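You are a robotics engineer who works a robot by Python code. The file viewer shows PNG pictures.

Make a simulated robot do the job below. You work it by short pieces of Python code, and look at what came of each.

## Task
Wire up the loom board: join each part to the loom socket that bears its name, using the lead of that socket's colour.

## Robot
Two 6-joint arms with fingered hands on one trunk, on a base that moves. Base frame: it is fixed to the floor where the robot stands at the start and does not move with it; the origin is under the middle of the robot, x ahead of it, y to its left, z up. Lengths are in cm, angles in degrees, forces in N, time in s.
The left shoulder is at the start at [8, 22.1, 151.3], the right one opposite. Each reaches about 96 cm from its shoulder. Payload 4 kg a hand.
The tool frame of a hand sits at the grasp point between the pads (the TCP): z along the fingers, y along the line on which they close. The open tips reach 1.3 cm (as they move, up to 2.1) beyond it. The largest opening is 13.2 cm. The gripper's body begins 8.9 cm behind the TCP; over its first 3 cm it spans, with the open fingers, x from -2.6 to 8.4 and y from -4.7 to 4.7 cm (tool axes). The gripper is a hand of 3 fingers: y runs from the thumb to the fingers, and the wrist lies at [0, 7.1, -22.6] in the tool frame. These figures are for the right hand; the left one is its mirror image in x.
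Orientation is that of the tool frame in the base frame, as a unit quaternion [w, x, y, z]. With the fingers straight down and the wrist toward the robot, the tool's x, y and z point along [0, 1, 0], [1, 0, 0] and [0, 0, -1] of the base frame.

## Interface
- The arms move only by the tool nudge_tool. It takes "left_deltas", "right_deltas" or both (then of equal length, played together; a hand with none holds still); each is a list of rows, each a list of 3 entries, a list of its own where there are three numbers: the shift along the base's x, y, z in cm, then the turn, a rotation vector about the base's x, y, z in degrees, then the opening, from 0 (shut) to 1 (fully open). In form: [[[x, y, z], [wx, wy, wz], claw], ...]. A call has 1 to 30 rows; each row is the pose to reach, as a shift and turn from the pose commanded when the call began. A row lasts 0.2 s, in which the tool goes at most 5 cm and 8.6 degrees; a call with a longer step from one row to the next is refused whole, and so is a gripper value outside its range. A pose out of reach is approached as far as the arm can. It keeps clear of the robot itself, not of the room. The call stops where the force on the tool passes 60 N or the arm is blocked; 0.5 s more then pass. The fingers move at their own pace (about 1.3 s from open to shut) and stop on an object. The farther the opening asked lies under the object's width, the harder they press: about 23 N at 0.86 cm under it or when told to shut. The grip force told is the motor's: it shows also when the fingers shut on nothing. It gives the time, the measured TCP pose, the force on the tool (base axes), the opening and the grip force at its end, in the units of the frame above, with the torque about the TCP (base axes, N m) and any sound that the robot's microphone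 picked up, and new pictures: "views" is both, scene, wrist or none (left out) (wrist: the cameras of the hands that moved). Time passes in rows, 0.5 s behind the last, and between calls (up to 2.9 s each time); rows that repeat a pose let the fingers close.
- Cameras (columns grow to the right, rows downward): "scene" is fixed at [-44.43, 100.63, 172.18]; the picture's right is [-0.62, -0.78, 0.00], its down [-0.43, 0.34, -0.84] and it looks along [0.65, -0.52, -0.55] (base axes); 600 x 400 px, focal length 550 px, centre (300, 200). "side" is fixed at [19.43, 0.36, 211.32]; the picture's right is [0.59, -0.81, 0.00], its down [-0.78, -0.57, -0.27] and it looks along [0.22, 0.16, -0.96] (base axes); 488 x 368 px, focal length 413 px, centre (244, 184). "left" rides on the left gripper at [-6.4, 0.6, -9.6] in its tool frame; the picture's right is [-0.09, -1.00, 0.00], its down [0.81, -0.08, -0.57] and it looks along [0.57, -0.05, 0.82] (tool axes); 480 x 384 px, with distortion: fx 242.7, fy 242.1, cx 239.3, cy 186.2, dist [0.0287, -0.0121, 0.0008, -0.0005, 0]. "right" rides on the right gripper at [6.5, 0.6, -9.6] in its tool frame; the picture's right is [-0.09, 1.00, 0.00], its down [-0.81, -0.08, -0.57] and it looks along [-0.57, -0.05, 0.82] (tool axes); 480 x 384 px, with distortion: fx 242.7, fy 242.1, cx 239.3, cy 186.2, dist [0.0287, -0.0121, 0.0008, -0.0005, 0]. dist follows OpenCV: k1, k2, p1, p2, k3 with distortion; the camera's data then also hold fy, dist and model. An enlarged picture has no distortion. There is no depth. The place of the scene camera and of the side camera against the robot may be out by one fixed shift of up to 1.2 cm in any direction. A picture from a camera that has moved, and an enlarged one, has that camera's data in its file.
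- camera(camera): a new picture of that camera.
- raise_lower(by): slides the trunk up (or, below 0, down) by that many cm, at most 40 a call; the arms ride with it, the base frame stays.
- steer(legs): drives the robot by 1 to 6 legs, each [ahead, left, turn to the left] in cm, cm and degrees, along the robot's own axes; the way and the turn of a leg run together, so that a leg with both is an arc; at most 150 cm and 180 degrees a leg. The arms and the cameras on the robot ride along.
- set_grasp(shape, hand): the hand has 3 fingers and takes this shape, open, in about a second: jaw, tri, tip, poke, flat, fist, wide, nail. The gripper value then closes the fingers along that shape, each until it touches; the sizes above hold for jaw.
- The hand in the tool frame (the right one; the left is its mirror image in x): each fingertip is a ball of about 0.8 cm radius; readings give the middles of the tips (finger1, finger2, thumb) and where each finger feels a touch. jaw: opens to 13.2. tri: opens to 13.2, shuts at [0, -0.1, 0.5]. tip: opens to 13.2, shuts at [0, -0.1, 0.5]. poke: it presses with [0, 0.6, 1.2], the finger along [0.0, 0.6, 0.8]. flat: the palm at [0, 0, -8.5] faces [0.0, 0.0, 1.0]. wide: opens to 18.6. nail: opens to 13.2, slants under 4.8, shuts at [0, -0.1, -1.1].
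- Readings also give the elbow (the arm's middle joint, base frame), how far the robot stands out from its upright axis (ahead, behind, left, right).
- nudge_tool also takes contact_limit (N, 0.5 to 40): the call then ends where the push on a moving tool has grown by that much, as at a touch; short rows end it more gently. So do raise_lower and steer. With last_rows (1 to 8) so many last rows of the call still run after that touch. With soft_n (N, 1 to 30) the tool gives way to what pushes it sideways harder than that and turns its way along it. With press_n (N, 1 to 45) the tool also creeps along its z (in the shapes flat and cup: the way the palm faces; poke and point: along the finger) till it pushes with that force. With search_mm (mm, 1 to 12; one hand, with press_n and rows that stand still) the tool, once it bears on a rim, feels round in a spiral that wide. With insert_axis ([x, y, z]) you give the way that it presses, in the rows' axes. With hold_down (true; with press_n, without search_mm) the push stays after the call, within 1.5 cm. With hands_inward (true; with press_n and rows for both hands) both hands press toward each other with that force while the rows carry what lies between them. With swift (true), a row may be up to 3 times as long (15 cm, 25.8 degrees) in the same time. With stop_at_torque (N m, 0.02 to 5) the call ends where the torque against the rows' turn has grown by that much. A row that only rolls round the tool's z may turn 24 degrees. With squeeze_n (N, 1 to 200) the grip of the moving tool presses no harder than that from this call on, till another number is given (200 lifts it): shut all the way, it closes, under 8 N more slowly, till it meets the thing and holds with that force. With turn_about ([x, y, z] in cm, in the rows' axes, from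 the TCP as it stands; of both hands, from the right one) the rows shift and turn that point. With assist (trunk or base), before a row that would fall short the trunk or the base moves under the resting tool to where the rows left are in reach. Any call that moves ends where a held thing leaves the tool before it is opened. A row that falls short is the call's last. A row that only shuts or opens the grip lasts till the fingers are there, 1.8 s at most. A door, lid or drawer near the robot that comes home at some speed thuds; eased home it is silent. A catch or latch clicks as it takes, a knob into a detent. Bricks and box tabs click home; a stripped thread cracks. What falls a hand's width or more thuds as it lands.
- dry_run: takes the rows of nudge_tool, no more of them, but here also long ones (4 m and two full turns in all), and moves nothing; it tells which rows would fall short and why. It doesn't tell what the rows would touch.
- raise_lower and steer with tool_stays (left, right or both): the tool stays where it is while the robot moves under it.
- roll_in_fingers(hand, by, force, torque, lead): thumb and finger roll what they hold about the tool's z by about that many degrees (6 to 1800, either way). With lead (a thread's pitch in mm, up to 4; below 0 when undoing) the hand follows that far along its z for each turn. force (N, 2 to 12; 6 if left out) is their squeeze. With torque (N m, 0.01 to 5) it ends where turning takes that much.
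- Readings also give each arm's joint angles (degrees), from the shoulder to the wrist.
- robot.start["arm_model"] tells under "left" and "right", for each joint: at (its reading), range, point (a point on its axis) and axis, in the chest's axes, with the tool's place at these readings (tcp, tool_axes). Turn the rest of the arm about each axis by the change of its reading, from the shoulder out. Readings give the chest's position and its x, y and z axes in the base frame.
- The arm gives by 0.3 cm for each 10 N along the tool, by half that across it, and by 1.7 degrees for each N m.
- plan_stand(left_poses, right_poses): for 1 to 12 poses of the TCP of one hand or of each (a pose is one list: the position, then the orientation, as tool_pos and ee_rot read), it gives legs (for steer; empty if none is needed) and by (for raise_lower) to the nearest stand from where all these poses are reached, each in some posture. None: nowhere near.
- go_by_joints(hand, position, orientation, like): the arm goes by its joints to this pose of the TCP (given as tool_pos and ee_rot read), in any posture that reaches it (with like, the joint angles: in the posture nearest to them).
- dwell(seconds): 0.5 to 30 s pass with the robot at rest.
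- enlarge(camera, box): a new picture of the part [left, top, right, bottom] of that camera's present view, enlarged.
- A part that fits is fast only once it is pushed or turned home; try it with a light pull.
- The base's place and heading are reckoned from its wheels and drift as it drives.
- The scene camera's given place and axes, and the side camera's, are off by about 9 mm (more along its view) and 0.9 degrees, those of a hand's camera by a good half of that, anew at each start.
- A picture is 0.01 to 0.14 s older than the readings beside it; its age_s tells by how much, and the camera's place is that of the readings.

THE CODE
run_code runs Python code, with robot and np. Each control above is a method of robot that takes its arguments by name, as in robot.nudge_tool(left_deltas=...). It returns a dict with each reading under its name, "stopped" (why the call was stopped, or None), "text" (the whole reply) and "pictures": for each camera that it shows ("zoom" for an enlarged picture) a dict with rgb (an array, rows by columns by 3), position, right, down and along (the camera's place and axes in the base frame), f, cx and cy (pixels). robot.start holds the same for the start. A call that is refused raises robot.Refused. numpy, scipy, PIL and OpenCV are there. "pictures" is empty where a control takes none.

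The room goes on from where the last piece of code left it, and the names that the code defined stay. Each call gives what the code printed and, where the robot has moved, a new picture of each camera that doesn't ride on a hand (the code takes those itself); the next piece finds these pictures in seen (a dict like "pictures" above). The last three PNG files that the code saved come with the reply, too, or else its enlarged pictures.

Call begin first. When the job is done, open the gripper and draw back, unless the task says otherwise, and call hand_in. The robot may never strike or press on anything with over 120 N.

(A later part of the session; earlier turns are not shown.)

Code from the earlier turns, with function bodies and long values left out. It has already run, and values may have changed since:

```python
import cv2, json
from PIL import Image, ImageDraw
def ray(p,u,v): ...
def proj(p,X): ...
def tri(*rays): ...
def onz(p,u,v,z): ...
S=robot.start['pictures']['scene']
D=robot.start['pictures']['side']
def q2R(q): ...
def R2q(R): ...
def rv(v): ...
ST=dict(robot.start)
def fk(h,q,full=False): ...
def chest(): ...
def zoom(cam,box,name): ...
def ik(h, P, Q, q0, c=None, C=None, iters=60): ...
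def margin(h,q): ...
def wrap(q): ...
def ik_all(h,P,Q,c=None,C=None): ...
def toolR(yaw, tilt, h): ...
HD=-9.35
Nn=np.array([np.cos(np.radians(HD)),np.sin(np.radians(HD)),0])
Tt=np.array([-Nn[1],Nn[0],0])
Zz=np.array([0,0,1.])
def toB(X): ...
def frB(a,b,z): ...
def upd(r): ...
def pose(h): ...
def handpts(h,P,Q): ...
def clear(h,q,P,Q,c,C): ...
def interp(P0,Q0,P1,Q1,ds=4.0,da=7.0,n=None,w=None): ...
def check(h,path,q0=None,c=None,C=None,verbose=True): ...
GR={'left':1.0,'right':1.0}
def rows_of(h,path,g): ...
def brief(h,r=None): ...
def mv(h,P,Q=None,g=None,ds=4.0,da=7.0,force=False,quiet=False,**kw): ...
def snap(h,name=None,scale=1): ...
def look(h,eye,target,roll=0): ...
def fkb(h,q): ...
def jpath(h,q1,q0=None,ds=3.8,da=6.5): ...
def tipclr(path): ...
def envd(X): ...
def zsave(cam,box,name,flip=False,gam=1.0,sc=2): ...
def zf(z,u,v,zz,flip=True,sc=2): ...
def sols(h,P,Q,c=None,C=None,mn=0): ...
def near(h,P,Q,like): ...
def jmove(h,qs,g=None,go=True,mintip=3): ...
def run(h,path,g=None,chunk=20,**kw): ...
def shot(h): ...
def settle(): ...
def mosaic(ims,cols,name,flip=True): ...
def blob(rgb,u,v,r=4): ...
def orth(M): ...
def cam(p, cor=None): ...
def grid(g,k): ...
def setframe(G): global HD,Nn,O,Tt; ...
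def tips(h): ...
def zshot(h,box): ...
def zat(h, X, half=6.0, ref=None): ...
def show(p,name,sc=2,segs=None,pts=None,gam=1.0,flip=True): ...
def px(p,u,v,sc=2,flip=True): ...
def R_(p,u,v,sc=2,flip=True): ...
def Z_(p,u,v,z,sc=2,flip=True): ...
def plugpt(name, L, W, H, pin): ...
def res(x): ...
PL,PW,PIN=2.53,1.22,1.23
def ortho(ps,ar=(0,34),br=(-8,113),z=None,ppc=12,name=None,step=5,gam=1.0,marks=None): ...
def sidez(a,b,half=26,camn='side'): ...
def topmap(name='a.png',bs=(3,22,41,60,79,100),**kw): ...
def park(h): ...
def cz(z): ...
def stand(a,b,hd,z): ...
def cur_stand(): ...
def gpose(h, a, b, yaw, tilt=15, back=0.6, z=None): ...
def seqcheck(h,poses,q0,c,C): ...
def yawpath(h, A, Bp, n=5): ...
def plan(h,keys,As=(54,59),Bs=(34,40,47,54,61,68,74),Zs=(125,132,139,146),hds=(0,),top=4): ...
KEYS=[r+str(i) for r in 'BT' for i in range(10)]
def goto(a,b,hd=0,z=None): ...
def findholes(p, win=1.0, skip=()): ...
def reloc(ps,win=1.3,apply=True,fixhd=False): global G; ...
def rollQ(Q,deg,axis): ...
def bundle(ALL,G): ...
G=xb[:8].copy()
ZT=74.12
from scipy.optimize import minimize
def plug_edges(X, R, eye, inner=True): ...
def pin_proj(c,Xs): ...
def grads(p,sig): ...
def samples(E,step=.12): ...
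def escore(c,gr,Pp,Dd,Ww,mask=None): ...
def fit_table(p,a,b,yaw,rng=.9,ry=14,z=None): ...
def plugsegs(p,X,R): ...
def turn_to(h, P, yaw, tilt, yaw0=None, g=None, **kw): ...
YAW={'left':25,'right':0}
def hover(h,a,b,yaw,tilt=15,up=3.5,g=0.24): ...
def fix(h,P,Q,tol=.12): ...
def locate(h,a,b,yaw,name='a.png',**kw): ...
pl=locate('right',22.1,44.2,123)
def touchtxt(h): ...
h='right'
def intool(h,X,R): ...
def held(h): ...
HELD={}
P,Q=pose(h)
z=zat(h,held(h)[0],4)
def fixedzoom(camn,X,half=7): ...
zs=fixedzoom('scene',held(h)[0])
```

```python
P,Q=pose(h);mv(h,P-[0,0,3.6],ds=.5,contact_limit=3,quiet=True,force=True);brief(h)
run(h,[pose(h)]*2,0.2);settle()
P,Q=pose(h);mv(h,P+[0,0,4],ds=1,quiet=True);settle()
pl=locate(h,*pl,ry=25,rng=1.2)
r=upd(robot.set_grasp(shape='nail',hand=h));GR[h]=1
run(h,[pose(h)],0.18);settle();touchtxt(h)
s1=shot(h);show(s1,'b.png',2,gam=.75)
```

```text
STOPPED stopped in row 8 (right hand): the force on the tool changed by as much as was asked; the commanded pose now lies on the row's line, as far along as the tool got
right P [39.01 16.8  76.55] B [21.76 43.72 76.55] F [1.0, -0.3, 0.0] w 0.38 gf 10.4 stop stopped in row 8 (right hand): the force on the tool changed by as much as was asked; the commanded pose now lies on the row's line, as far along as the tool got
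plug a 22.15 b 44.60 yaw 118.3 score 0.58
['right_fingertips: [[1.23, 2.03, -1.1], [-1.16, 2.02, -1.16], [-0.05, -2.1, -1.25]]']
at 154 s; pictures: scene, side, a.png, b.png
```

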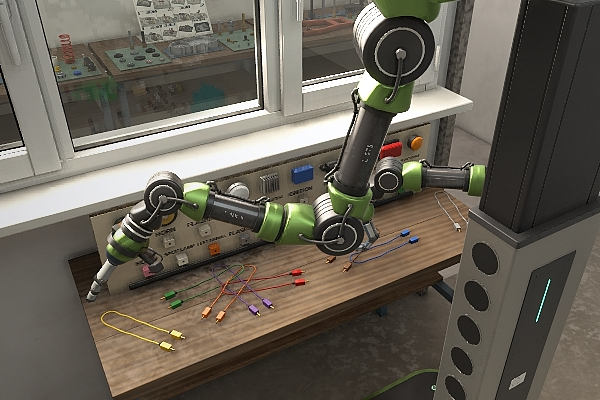

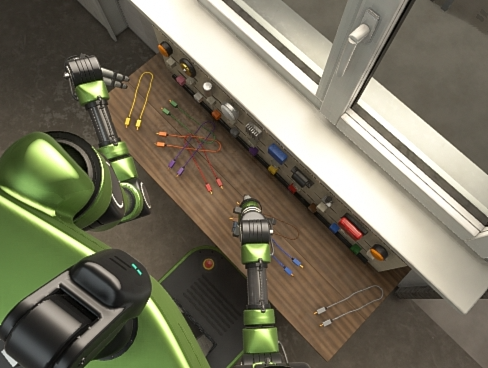

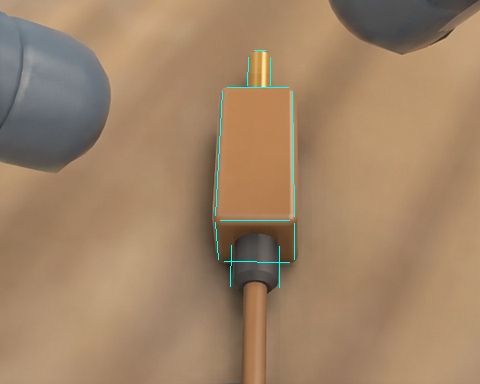

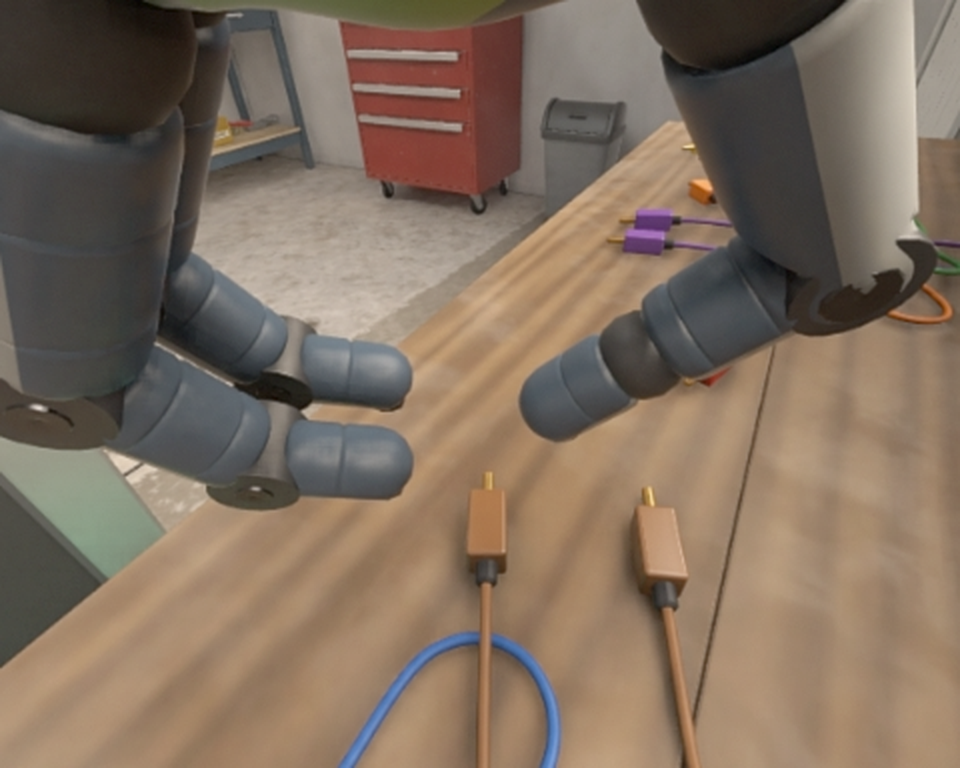

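```python
r=upd(robot.set_grasp(shape='jaw',hand=h));GR[h]=1
run(h,[pose(h)],0.2)
def gpose(h,a,b,yaw,tilt=12,back=0.2,roll=3,low=0.83):
    f=rv([0,0,HD+yaw])[:,0];s=1 if h=='right' else -1
    Q=rv(f*roll*s)@toolR(HD+yaw,tilt,h)
    P=frB(a,b,0)-back*f-Q@np.array([0,0,0.5]);P[2]=0
    P[2]=ZT+low-(Q@np.array([1.2*s,1.4,0.52]))[2]
    return P,Q
def grab(h,pl,sq=10,g0=0.19,lift=3,**kw):
    P,Q=gpose(h,*pl,**kw)
    mv(h,P+[0,0,1.8],Q,g=g0,quiet=True,force=True);fix(h,P+[0,0,1.8],Q,.08)
    mv(h,P,Q,ds=.4,contact_limit=4,force=True,quiet=True);print('tips over table',tips(h)[:,2]-ZT,'err',pose(h)[0]-P)
    run(h,[pose(h)]*2,0.0,squeeze_n=sq);settle();brief(h);touchtxt(h)
    HELD[h]=intool(h,frB(pl[0],pl[1],ZT+PW/2),rv([0,0,HD+pl[2]]))
    if lift:
        P,Q=pose(h);mv(h,P+[0,0,lift],ds=.6,quiet=True,force=True);settle();brief(h);touchtxt(h)
grab(h,pl)
z=zat(h,held(h)[0],3.5);show(z,'b.png',2,gam=.75,segs=plugsegs(z,*held(h)))
```

```text
tips over table [0.89 1.33 0.99] err [0.13 0.07 0.01]
right P [38.87 17.4  75.6 ] B [21.99 44.28 75.6 ] F [-1.3, -0.3, 2.5] w 0.97 gf 9.6 stop None
['right_fingertips: [[1.21, 1.49, 0.45], [-1.25, 1.21, 0.51], [-0.06, -1.23, 0.41]]', 'right_touch: [[1.22, 1.0, 0.81], [-1.08, 0.74, 0.64], [0.12, -0.44, 0.37]]']
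right P [39.01 17.38 78.49] B [21.85 44.29 78.49] F [-0.3, 0.3, 0.5] w 0.97 gf 7.2 stop None
['right_fingertips: [[1.15, 1.29, 0.5], [-1.25, 1.21, 0.51], [0.04, -1.34, 0.35]]', 'right_touch: [[0.91, 0.81, 0.46], [-1.11, 0.73, 0.58], [-0.04, -0.63, 0.53]]']
at 166 s; pictures: scene, side, b.png
```

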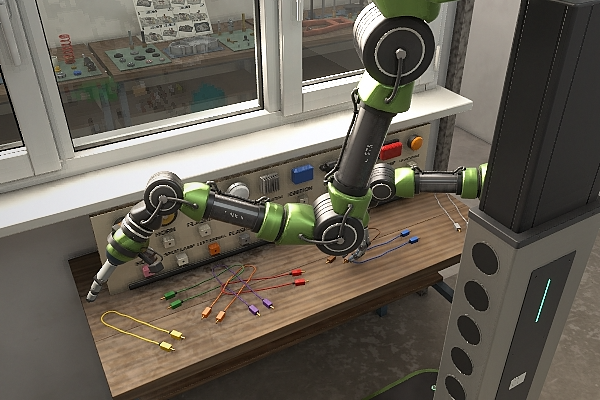

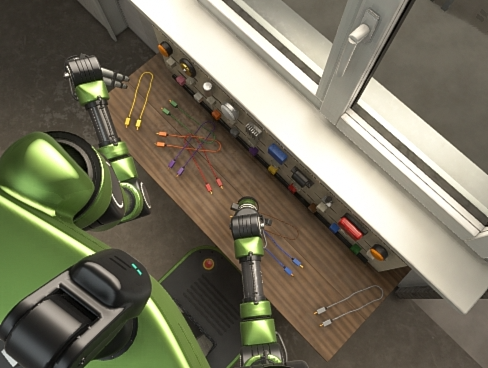

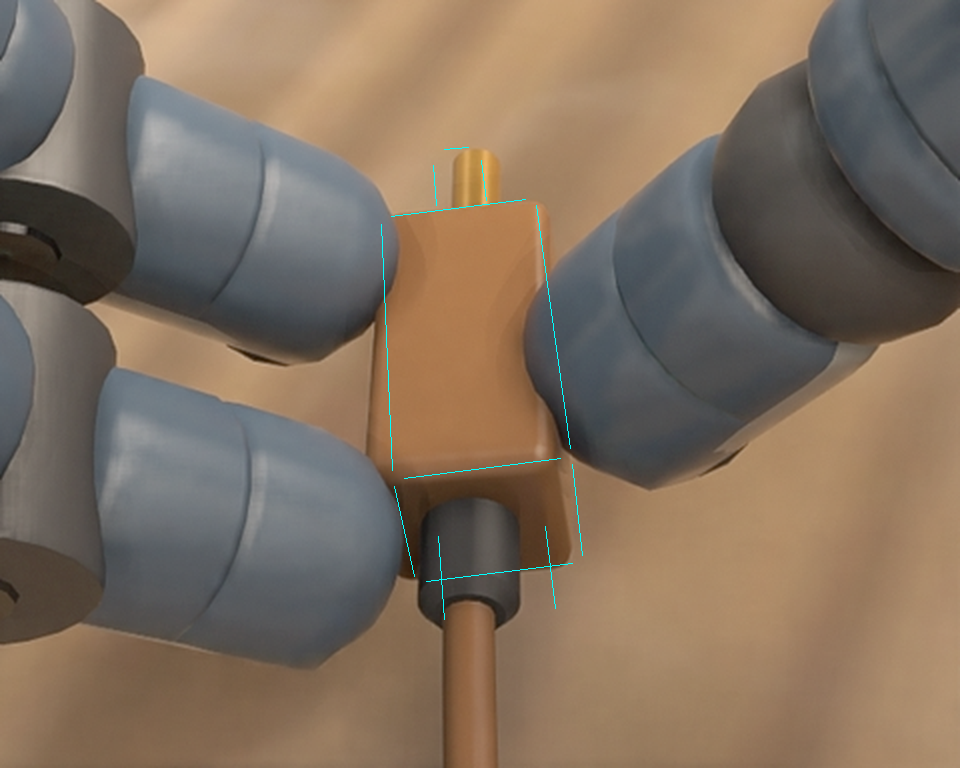

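```python
def fit_held(h,name='b.png',sc=1,sig=(.25,.15,.12,5,4,8),extra=None):
    z=zat(h,held(h)[0]+.3*held(h)[1][:,0],3.5);c=cam(z);X0,R0=held(h);s=c['f']/((X0-c['position'])@c['along']);sig=np.array(sig)
    views=[(c,z,s)]
    if extra is not None: ce=cam(extra);views.append((ce,extra,ce['f']/((X0-ce['position'])@ce['along'])))
    def XR(x): return X0+R0@x[:3],R0@rv(x[3:6])
    x=np.zeros(6)
    for lv,bl in enumerate((.09,.045,.022)):
        grs=[grads(p,max(.8,bl*s_)) for c_,p,s_ in views]
        f=lambda x:-np.mean([escore(c_,gr,*samples(plug_edges(*XR(x),c_['position']))) for (c_,p,s_),gr in zip(views,grs)])+.006*((x/sig)**2).sum()
        st=[x] if lv else [x+np.array([dx,0,0,0,0,dy]) for dx in(-.2,0,.2) for dy in(-5,0,5)]
        rs=[minimize(f,x0,method='Nelder-Mead',options=dict(initial_simplex=x0+np.r_[np.zeros((1,6)),np.diag(sig*.4)],xatol=.01,fatol=2e-4,maxfev=400)) for x0 in st]
        r=min(rs,key=lambda r:r.fun);x=r.x
    X,R=XR(x);HELD[h]=intool(h,X,R);print('held fit',x,'score %.2f'%-r.fun,'in tool',HELD[h][0],'axis',HELD[h][1][:,0])
    im=show(z,name,sc,gam=.75,segs=plugsegs(z,X,R));return im
fit_held(h)
def aim(h,k,gap,roll=0,dz=0,db=0,pitch=0):
    # tool pose that puts the pin tip gap cm before hole k, the plug along the board normal
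    t,R=HELD[h];Rp=rv(Nn*roll)@rv(Tt*-pitch)@np.c_[Nn,Tt,Zz];Q=Rp@R.T
    X=grid(G,k)+dz*Zz+db*Tt-gap*Nn-Rp[:,0]*(PL/2+PIN);return X-Q@t,Q
def tiltof(Q): return np.degrees(np.arctan2(Q[:,2]@Nn,-Q[2,2]))
P,Q=aim(h,'B7',5);print(toB(P),tiltof(Q))
turn_to(h,frB(18,36,81),60,12);turn_to(h,P+[0,0,1],0,12);mv(h,P,Q);fix(h,P,Q)
touchtxt(h);fit_held(h,'a.png')
s1=shot(h);reloc([s1],apply=False);show(s1,'b.png',1,pts=[grid(G,k) for k in KEYS[5:10]],gam=.75)
print(sols('left',frB(16,55,85),toolR(HD-80,45,'left')))
```

```text
held fit [ 0.04  0.02 -0.04  2.43  0.13 -3.92] score 0.47 in tool [-0.2  -0.05  0.97] axis [-0.98 -0.07  0.2 ]
[10.9  29.55 80.04] 11.82373034617971
check right: err 0.00 margin 30 jump 7 arm clr 10.2 body clr 8.6 q [-51. -10.   0.  99. -39. -75. -88.]
check right: err 0.00 margin 9 jump 4 arm clr 4.4 body clr 6.2 q [ -39.    3.    0.   86.  -38. -106.  -50.]
check right: err 0.00 margin 13 jump 5 arm clr 4.4 body clr 5.9 q [ -39.    1.    0.   86.  -38. -102.  -53.]
right P [47.3   1.04 79.9 ] B [10.99 29.53 79.9 ] F [0.6, -0.8, -0.6] w 0.98 gf 6.8 stop None
['right_fingertips: [[1.15, 1.29, 0.5], [-1.27, 1.21, 0.55], [-0.05, -1.3, 0.33]]', 'right_touch: [[0.88, 0.84, 0.54], [-1.09, 0.61, 0.6], [-0.09, -0.62, 0.46]]']
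held fit [ 0.09 -0.01  0.01 -3.3   2.69 -0.85] score 0.49 in tool [-0.29 -0.06  0.97] axis [-0.96 -0.08  0.25]
reloc [ 0.   -0.17  0.03  0.  ] {'T7': 0.0}
[([34.0, -19.0, 0.0, 103.0, -123.0, 66.0, -24.0], 41), ([34.0, -19.0, 0.0, 103.0, 57.0, -66.0, 156.0], 16)]
at 172 s; pictures: scene, side, a.png, b.png
```

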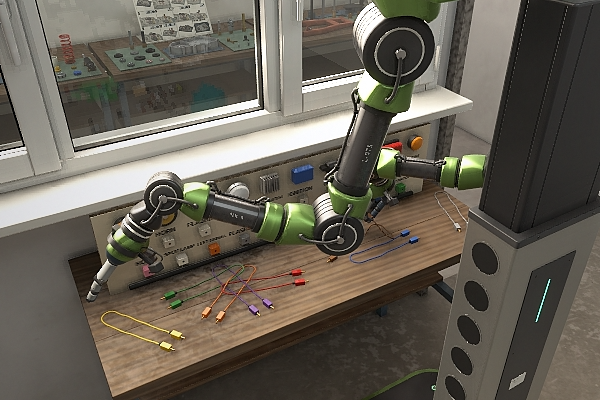

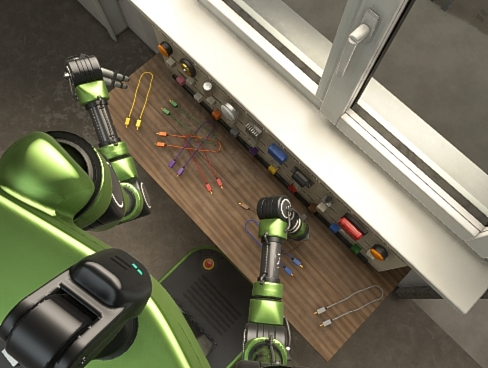

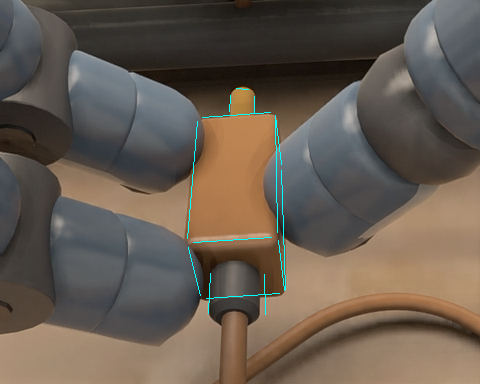

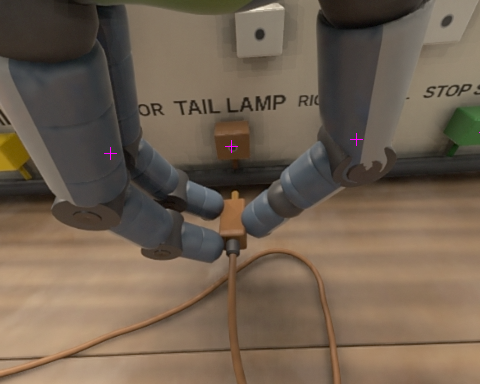

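```python
print(ST['left_joint angles'])
for a,b,z,yw,tl in [(18,56,84,-65,35),(16,56,84,-70,35),(15,54,83,-72,30)]:
    print(sols('left',frB(a,b,z),toolR(HD+yw,tl,'left')))
turn_to('left',frB(20,80,92),-10,30)
turn_to('left',frB(15,54,84),-72,30)
settle();sL=shot('left');show(sL,'a.png',2,gam=.75,segs=plugsegs(sL,*held('right')))
zL=zat('left',held('right')[0]+2*Nn,6,sL);show(zL,'b.png',2,gam=.75,segs=plugsegs(zL,*held('right')),pts=[grid(G,'B7')])
```

```text
[64.1, 6.9, 0.0, 104.8, -18.0, -69.3, -120.7]
[([29.0, -28.0, 0.0, 111.0, -138.0, 48.0, -11.0], 26), ([29.0, -28.0, 0.0, 112.0, 42.0, -48.0, 169.0], 3)]
[([28.0, -24.0, 0.0, 109.0, -137.0, 52.0, -13.0], 27), ([28.0, -24.0, 0.0, 109.0, 43.0, -52.0, 167.0], 5)]
[([19.0, -23.0, 0.0, 108.0, -147.0, 47.0, -5.0], 17)]
check left: err 0.00 margin 25 jump 4 arm clr 17.4 body clr 17.7 q [  54.  -21.    0.  122.    5.  -53. -145.]
check left: err 0.00 margin -12 jump 6 arm clr 7.9 body clr 7.2 q [  19.  -23.    0.  110.   32.  -48. -184.]
Traceback (most recent call last):
  File "code49", line 6, in <module>
    turn_to('left',frB(15,54,84),-72,30)
    ~~~~~~~^^^^^^^^^^^^^^^^^^^^^^^^^^^^^
  File "code42", line 63, in turn_to
    if not(ck['err']<.3 and ck['margin']>.5 and ck['arm']>kw.pop('armclr',-1) and ck['body']>.3): raise RuntimeError('bad path')
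                                                                                                  ^^^^^^^^^^^^^^^^^^^^^^^^^^^^^^
RuntimeError: bad path
at 174 s; pictures: scene, side
```

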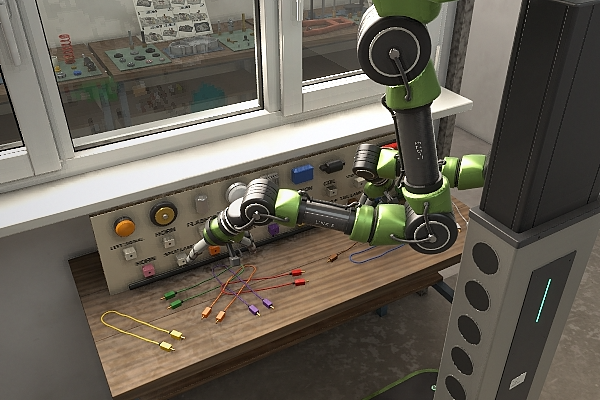

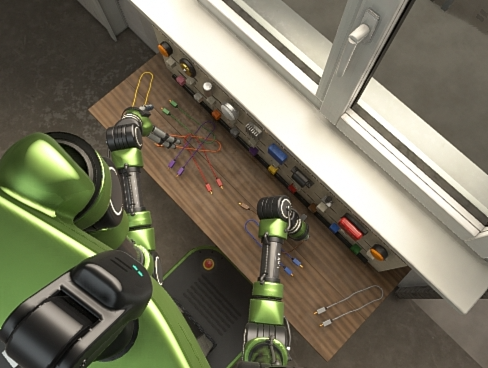

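```python
turn_to('left',frB(14,50,83),-55,25)
settle();sL=shot('left');show(sL,'a.png',2,gam=.75,segs=plugsegs(sL,*held('right')))
zL=zat('left',held('right')[0]+2*Nn,7,sL);show(zL,'b.png',2,gam=.75,segs=plugsegs(zL,*held('right')),pts=[grid(G,'B7')])
```

```text
check left: err 0.00 margin 25 jump 7 arm clr 7.9 body clr 7.0 q [  -4.  -25.    0.  111.  -13.  -42. -126.]
!! left hand out of reach, approached as far as the arm can: row 1 (row 1: the arm would meet the robot's body; short by 1.0 cm and 2.0 degrees)
at 176 s; pictures: scene, side, a.png, b.png
```

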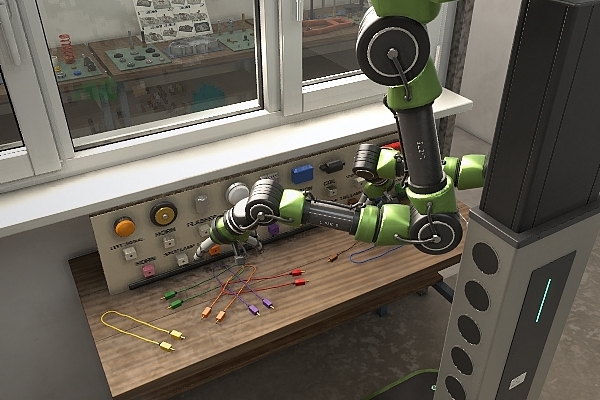

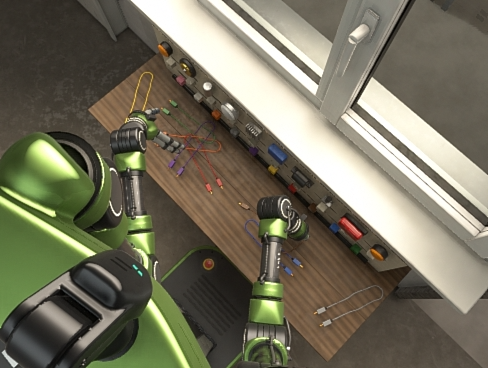

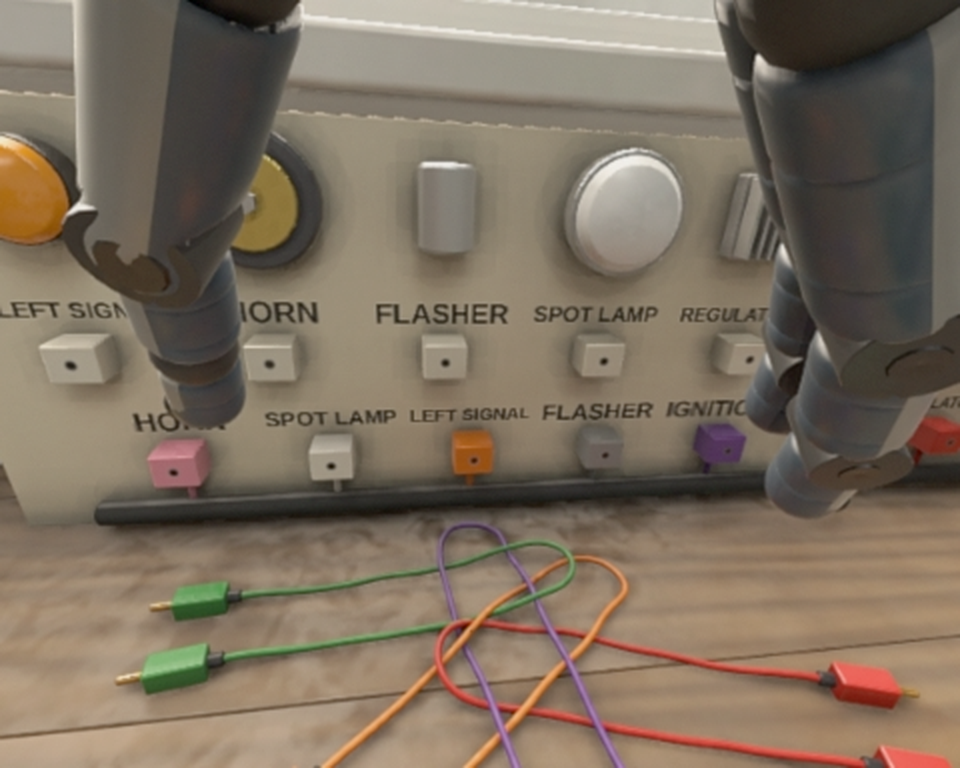

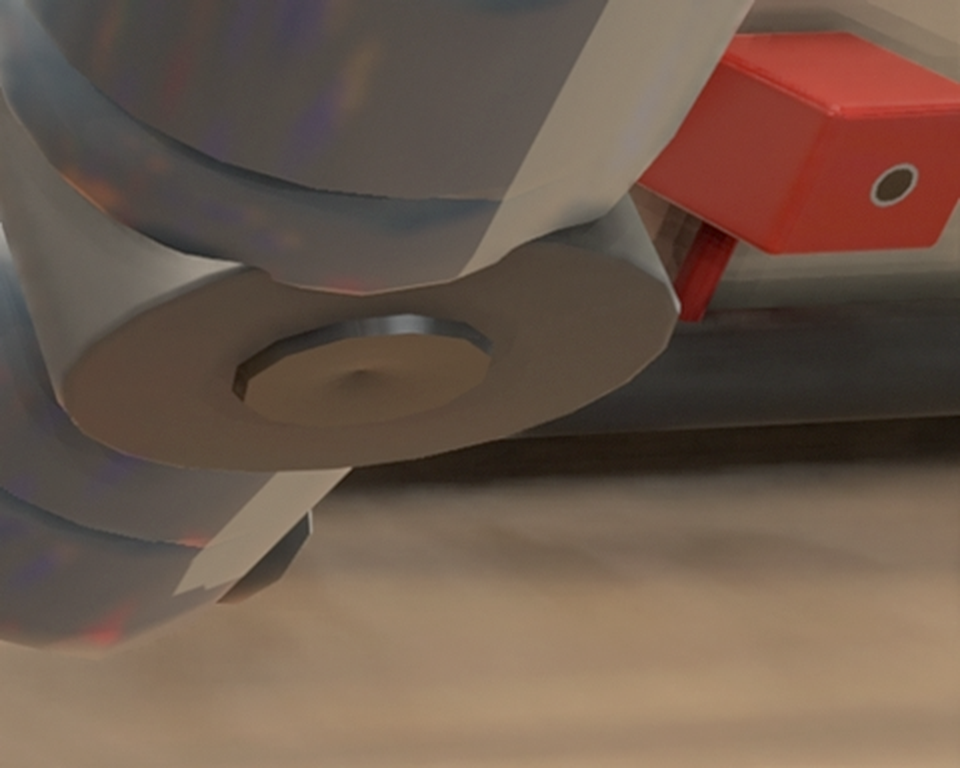

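```python
c,C=chest();print(C.T@(np.array(ST['left_elbow'])-c),ST['left_joint angles'])
def selfclr(h,q):
    el=fk(h,q,True)[2][3];return np.hypot(max(el[0]+6,0),max(abs(el[1])-10,0))-8.3
def check(h,path,q0=None,c=None,C=None,verbose=True):
    if c is None: c,C=chest()
    q=np.array(ST[h+'_joint angles'] if q0 is None else q0,float);mm=999;cl=999;ch=999;em=0;jump=0;sf=99
    for P,Q in path:
        qn,e=ik(h,P,Q,q,c,C);jump=max(jump,np.abs(qn-q).max());q=qn;em=max(em,e);mm=min(mm,margin(h,q).min())
        a,b=clear(h,q,P,Q,c,C);cl=min(cl,a);ch=min(ch,b);sf=min(sf,selfclr(h,q))
    ok=em<0.3 and mm>1 and cl>0.5 and ch>0.3
    if verbose and (verbose==2 or not ok or sf<0 or mm<8 or jump>15): print(f'check {h}: err {em:.2f} margin {mm:.0f} jump {jump:.0f} arm {cl:.1f} body {ch:.1f} self {sf:.1f} q',q.round(0))
    return dict(ok=ok,err=em,margin=mm,arm=cl,body=ch,q=q,jump=jump,self=sf)
print(selfclr('left',ST['left_joint angles']))
YAW['left']=-13
turn_to('left',frB(14,74,86),-10,12)
turn_to('left',frB(14,55,84),-20,12)
turn_to('left',frB(13,49,83),-55,20);brief('left')
settle();sL=shot('left');show(sL,'a.png',2,gam=.75,segs=plugsegs(sL,*held('right')))
zL=zat('left',held('right')[0]+2*Nn,7,sL);show(zL,'b.png',2,gam=.75,segs=plugsegs(zL,*held('right')),pts=[grid(G,'B7')])
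```

```text
[  0.84  12.99 -35.65] [52.3, -23.4, 0.0, 122.9, 6.3, -51.4, -146.6]
-0.995278782667147
check left: err 0.02 margin 27 jump 16 arm 7.5 body 8.5 self 0.2 q [  25.  -13.    0.  110.  -28.  -66. -117.]
left P [48.47 20.75 83.  ] B [13.07 49.17 83.  ] F [0.4, 0.5, -0.3] w 13.18 gf 0.0 stop None
at 181 s; pictures: scene, side, a.png, b.png
```

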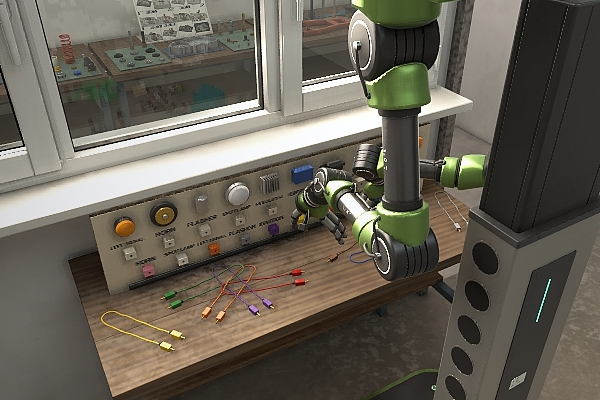

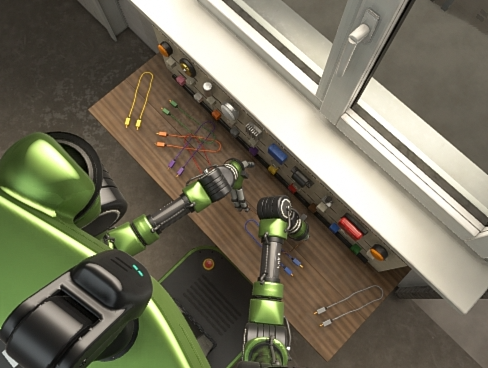

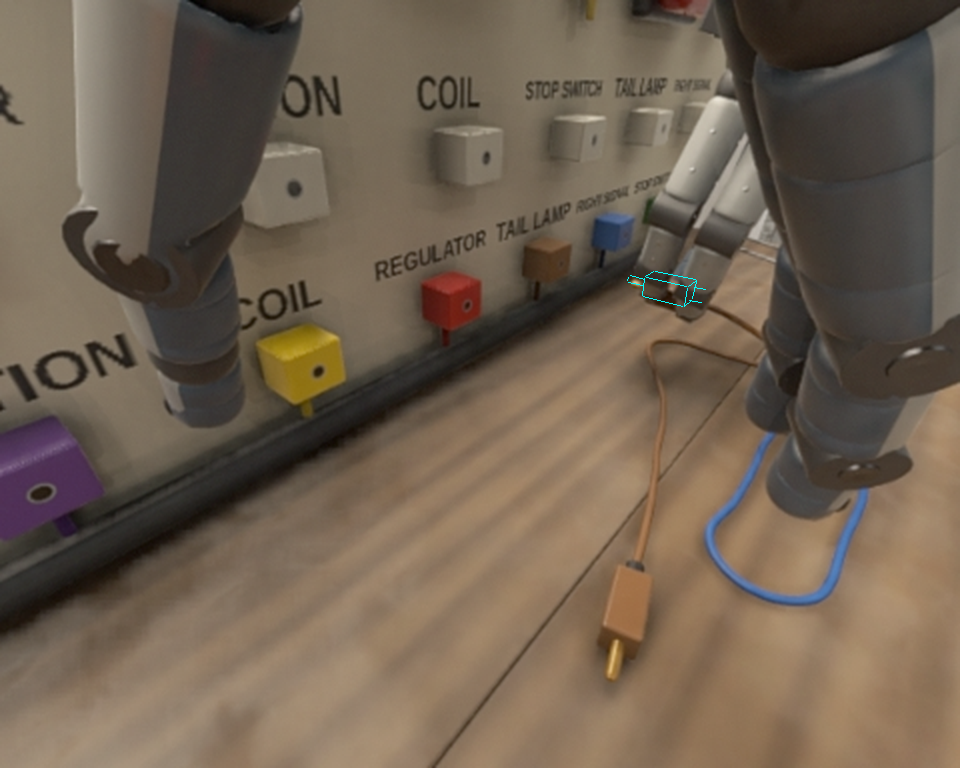

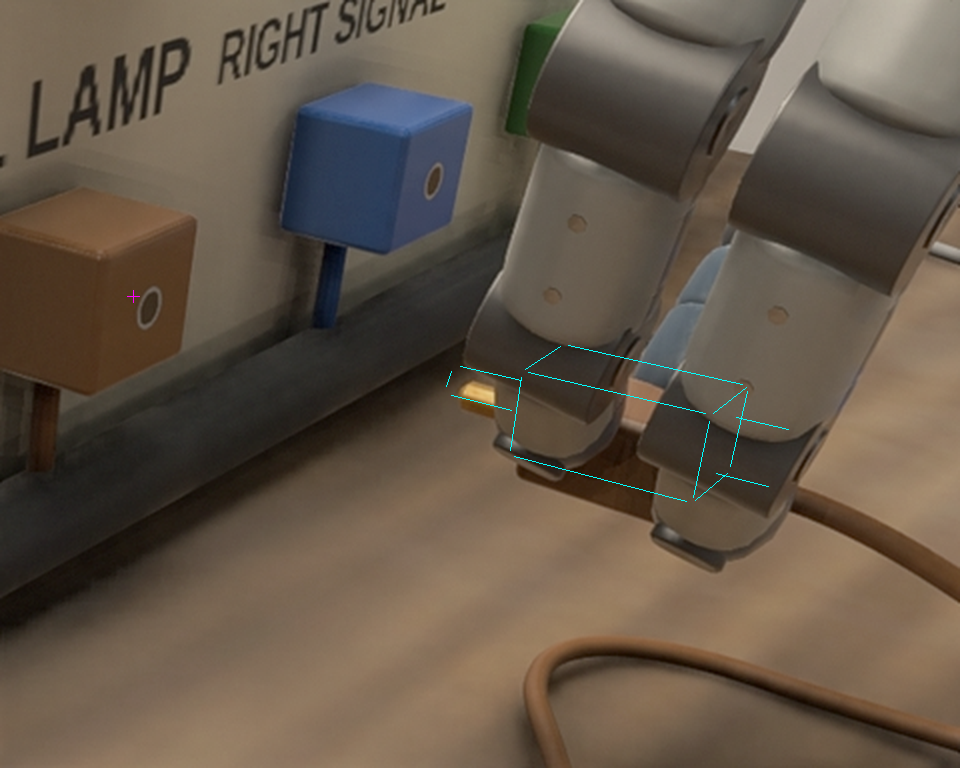

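```python
P,Q=aim(h,'B7',0.6);print(toB(P),tiltof(Q))
mv(h,P,Q,ds=.6,contact_limit=4,force=True);fix(h,P,Q,.06)
def look2(k,side=True):
    z=zat(h,grid(G,k)-1.2*Nn,3.5);a=show(z,None,1,gam=.7,segs=plugsegs(z,*held(h)),pts=[grid(G,k)])
    ims=[np.array(a)]
    if side:
        o='left' if h=='right' else 'right';z2=zat(o,grid(G,k)-1.5*Nn,4.5);ims.append(np.array(show(z2,None,1,gam=.7)))
    Image.fromarray(np.hstack(ims)).save('a.png');return z
z=look2('B7');zs=sidez(6,30,12);show(zs,'b.png',1,flip=False)
```

```text
[ 6.63 29.49 80.01] 14.505972563740073
right P [51.52  0.3  80.  ] B [ 6.7 29.5 80. ] F [0.5, 0.7, 0.3] w 0.91 gf 7.6 stop None
at 185 s; pictures: scene, side, a.png, b.png
```

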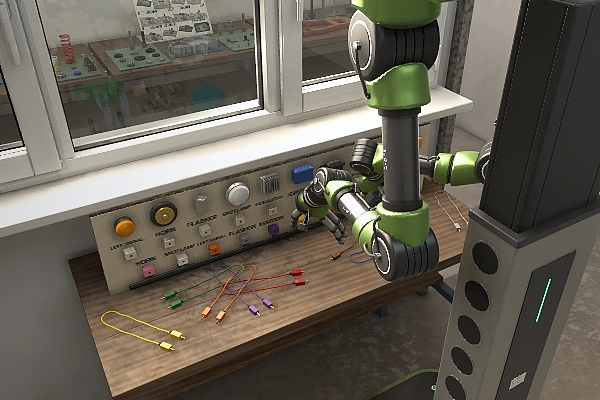

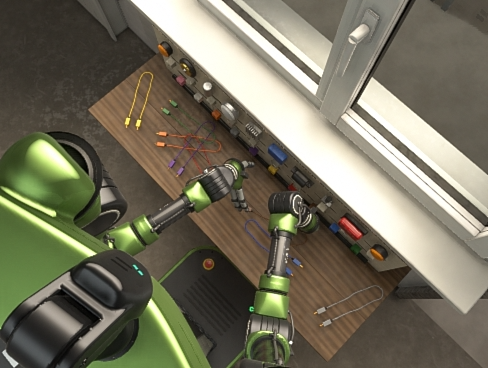

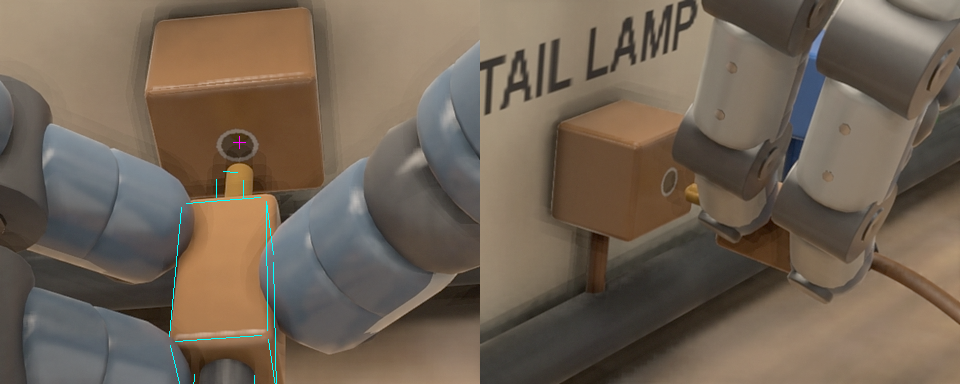

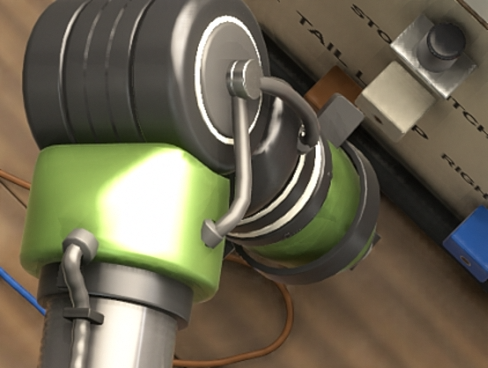

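```python
def fit_socket(z,k,rng=.45):
    # ring of the hole and outline of the socket face -> shift along the board and up
    c=cam(z);X=grid(G,k);s=c['f']/((X-c['position'])@c['along']);th=np.linspace(0,2*np.pi,28,endpoint=False)
    Pp=X+.245*(np.outer(np.cos(th),Tt)+np.outer(np.sin(th),Zz));Dd=np.outer(-np.sin(th),Tt)+np.outer(np.cos(th),Zz)
    g=cv2.GaussianBlur(z['rgb'].astype(np.float32).min(2),(0,0),max(.7,.015*s))
    def sc(sh):
        def ringv(r):
            uv=pin_proj(c,X+(Pp-X)[None]*r/.245+sh[:,None]);return cv2.remap(g,uv[...,0].astype(np.float32),uv[...,1].astype(np.float32),cv2.INTER_LINEAR)
        a,b=ringv(.285),ringv(.19);return np.tanh((a-b)/(a+10)/.3).mean(1)
    dd=np.arange(-rng,rng+.001,.015);sh=np.array([i*Tt+j*Zz for i in dd for j in dd]);v=sc(sh);i=v.argmax()
    m=v>v[i]-.03;return sh[m].mean(0),v[i]
def measure(h,k,name='a.png'):
    z=zat(h,grid(G,k)-1.9*Nn,3.8);c=cam(z);X0,R0=held(h);s=c['f']/((X0-c['position'])@c['along']);sig=np.array((.2,.15,.1,5,3,6))
    def XR(x): return X0+R0@x[:3],R0@rv(x[3:6])
    x=np.zeros(6)
    for lv,bl in enumerate((.08,.04,.02)):
        gr=grads(z,max(.8,bl*s))
        f=lambda x:-escore(c,gr,*samples(plug_edges(*XR(x),c['position'])))+.006*((x/sig)**2).sum()
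        st=[x] if lv else [x+np.array([dx,dy,0,0,0,0]) for dx in(-.15,0,.15) for dy in(-.1,.1)]
        r=min([minimize(f,x0,method='Nelder-Mead',options=dict(initial_simplex=x0+np.r_[np.zeros((1,6)),np.diag(sig*.4)],xatol=.01,fatol=2e-4,maxfev=400)) for x0 in st],key=lambda r:r.fun);x=r.x
    X,R=XR(x);tip=X+R[:,0]*(PL/2+PIN);sh,v=fit_socket(z,k);hole=grid(G,k)+sh;d=hole-tip
    print(f'meas: gap {d@Nn:.2f} db {d@Tt:.2f} dz {d[2]:.2f} yaw {np.degrees(R[:,0]@Tt):.1f} pitch {np.degrees(R[2,0]):.1f} | plug {-r.fun:.2f} ring {v:.2f} shift {sh@Tt:.2f} {sh[2]:.2f}')
    HELD[h]=intool(h,X,R);im=show(z,name,1,gam=.7,segs=plugsegs(z,X,R),pts=[hole]);return d,im
d,_=measure(h,'B7')
P,Q=pose(h);P=P+d-(d@Nn)*Nn;run(h,[(P,Q)]*2);settle()
d,_=measure(h,'B7','b.png')
```

```text
meas: gap 0.62 db 0.05 dz -0.01 yaw -2.3 pitch 1.3 | plug 0.46 ring 0.97 shift 0.03 -0.04
meas: gap 0.73 db 0.06 dz -0.00 yaw -1.3 pitch 1.1 | plug 0.47 ring 0.97 shift 0.02 0.04
at 186 s; pictures: scene, side, a.png, b.png
```

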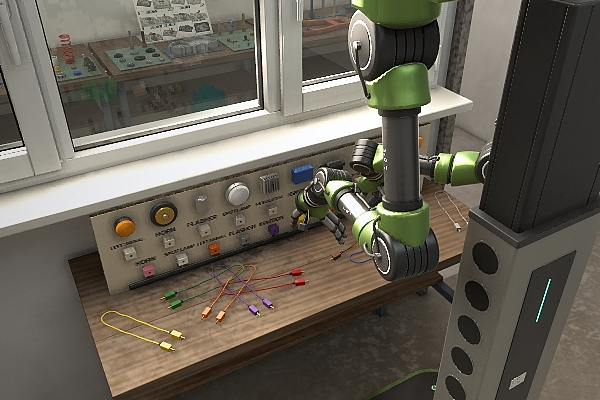

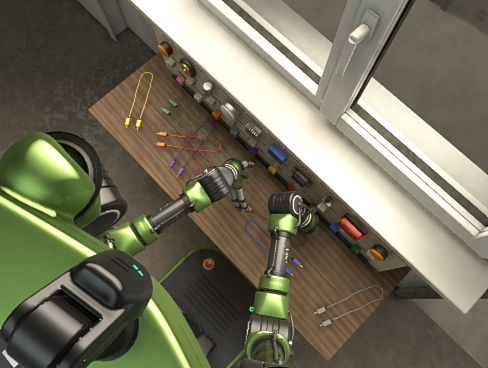

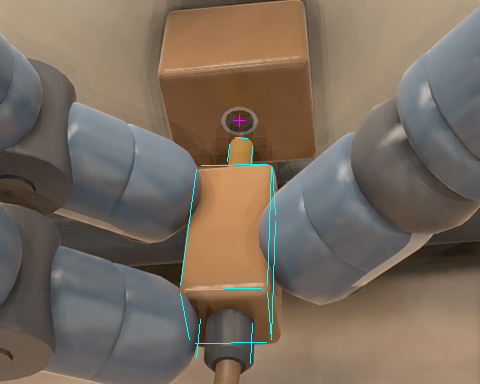

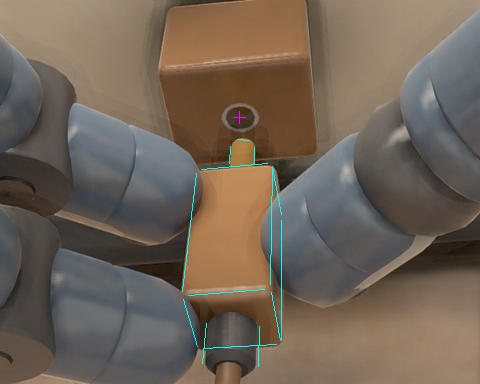

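```python
P,Q=pose(h);P0=P.copy();mv(h,P+Nn*(d@Nn+.75)+Tt*.05,ds=.15,contact_limit=5,force=True);settle();print('went',(pose(h)[0]-P0)@Nn,ST['right_mean force']);touchtxt(h)
z=look2('B7')
```

```text
check right: err 0.01 margin 21 jump 1 arm -0.8 body 0.9 self 12.5 q [-34.   6.   0.  80. -37. -93. -55.]
STOPPED stopped in row 10 (right hand): the force on the tool changed by as much as was asked; the commanded pose now lies on the row's line, as far along as the tool got
right P [52.6   0.19 79.99] B [ 5.62 29.57 79.99] F [0.0, 0.3, 0.8] w 1.09 gf 9.7 stop stopped in row 10 (right hand): the force on the tool changed by as much as was asked; the commanded pose now lies on the row's line, as far along as the tool got
went 1.019273337615731 [0.59, 0.19, 1.08]
['right_fingertips: [[1.12, 1.22, 0.51], [-1.27, 1.21, 0.55], [0.05, -1.29, 0.34]]', 'right_touch: [[0.94, 0.86, 0.51], [-1.16, 0.69, 0.64], [-0.04, -0.67, 0.4]]']
at 189 s; pictures: scene, side, a.png
```

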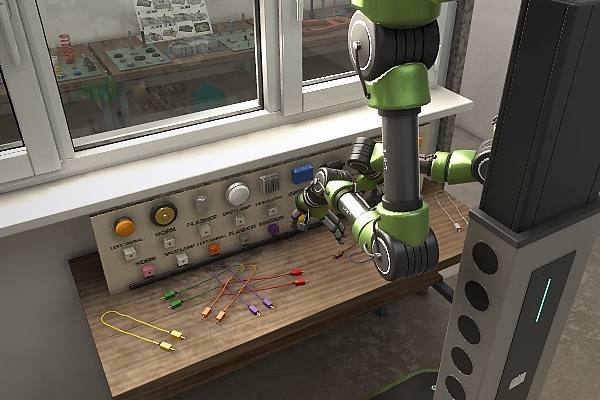

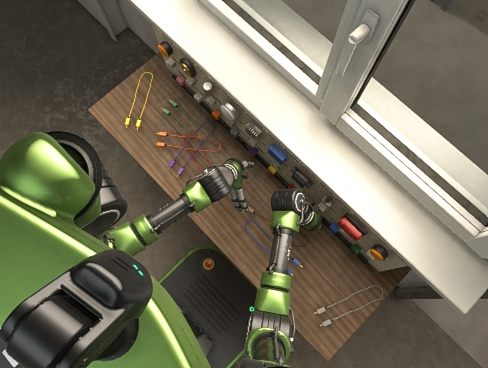

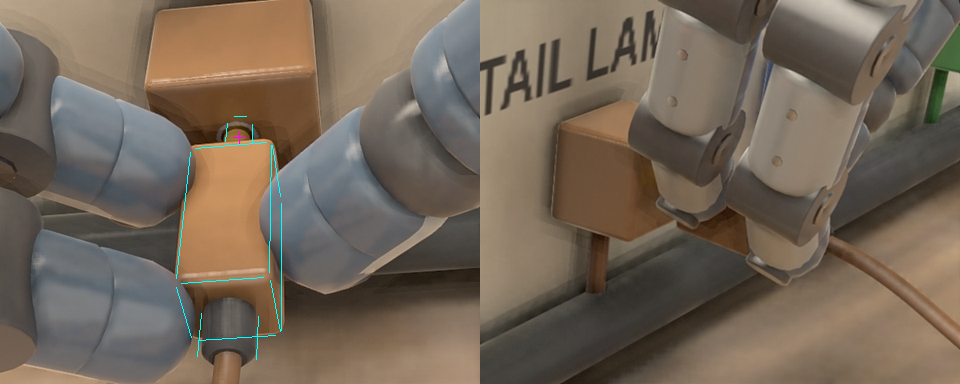

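```python
def step(h,dv,n=3,**kw):
    r=upd(robot.nudge_tool(**{h+'_deltas':[[list(map(float,dv)),[0,0,0],GR[h]]]*n},**kw))
    F=np.array(ST[h+'_force']);T=np.array(ST[h+'_wrist_torque'])
    snd=[l for l in r['text'].split('\n') if 'sound' in l or 'click' in l or 'hear' in l]
    print('B',toB(pose(h)[0]),'F(n,t,z)',np.array([F@Nn,F@Tt,F[2]]).round(1),'T',np.array([T@Nn,T@Tt,T[2]]),'w',ST[h+'_width'],ST[h+'_gripper_force'],snd,r['stopped'] or '')
    return F
for i in range(7):
    F=step(h,Nn*.12)
    if -F@Nn>9:break
touchtxt(h);z=look2('B7')
```

```text
B [ 5.61 29.6  79.96] F(n,t,z) [-1.6  0.3  1.8] T [-0.01 -0.02 -0.02] w 1.12 8.0 [] 
B [ 5.59 29.58 80.01] F(n,t,z) [-3.4 -0.4  0.4] T [0.01 0.02 0.03] w 1.03 9.6 [] 
B [ 5.48 29.51 79.95] F(n,t,z) [-6.6  0.3  2. ] T [ 0.03  0.   -0.02] w 1.03 10.1 [] 
B [ 5.4  29.61 80.02] F(n,t,z) [-7.2  0.5  1.4] T [0.02 0.02 0.01] w 1.03 9.9 [] 
B [ 5.37 29.63 80.01] F(n,t,z) [-8.8  1.4  2.2] T [ 0.01  0.02 -0.02] w 1.03 10.4 [] 
B [ 5.21 29.51 79.96] F(n,t,z) [-9.2  0.5  0.8] T [-0.02  0.05 -0.01] w 1.03 9.8 [] 
['right_fingertips: [[1.12, 1.22, 0.51], [-1.27, 1.21, 0.55], [-0.03, -1.24, 0.45]]', 'right_touch: [[1.0, 0.8, 0.53], [-1.05, 0.59, 0.61], [-0.11, -0.61, 0.45]]']
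at 193 s; pictures: scene, side, a.png
```

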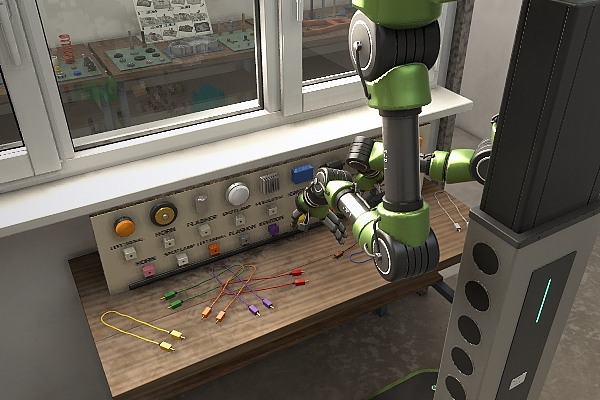

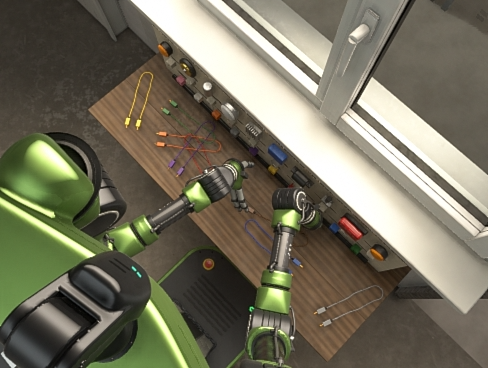

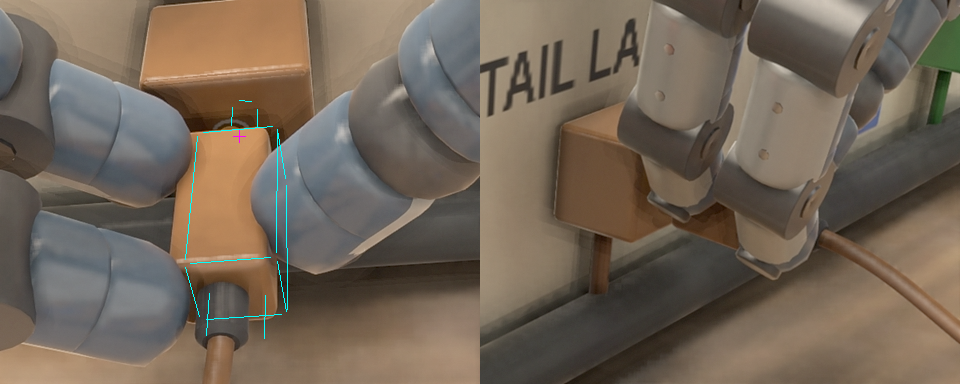

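```python
for i in range(8):
    F=step(h,Nn*.12)
    if -F@Nn>16:break
touchtxt(h);z=look2('B7')
```

```text
B [ 5.23 29.55 80.02] F(n,t,z) [-10.2   1.5   0.7] T [-0.02  0.06  0.  ] w 1.04 10.1 [] 
B [ 5.02 29.56 80.1 ] F(n,t,z) [-8.5 -0.3  1.7] T [-0.    0.02  0.01] w 1.04 10.2 [] 
B [ 4.86 29.62 80.17] F(n,t,z) [-9.4  0.9  1.1] T [-0.01  0.01  0.05] w 1.04 10.5 ['heard: snap'] 
B [ 4.86 29.62 80.13] F(n,t,z) [-9.9  0.6  2.3] T [0.02 0.01 0.06] w 1.04 10.3 [] 
B [ 4.85 29.64 80.12] F(n,t,z) [-11.9  -1.3   3.7] T [-0.01  0.05  0.05] w 1.04 10.0 [] 
B [ 4.84 29.64 80.13] F(n,t,z) [-13.2  -0.1   2.3] T [-0.02  0.07  0.07] w 1.04 10.0 [] 
B [ 4.83 29.6  80.14] F(n,t,z) [-16.2   0.6   1.9] T [0.04 0.14 0.13] w 1.04 10.3 [] 
['right_fingertips: [[1.12, 1.22, 0.51], [-1.14, 1.24, 0.44], [-0.03, -1.24, 0.45]]', 'right_touch: [[1.02, 0.85, 0.47], [-1.42, 0.83, 1.01], [-0.01, -0.64, 0.42]]']
at 198 s; pictures: scene, side, a.png
```

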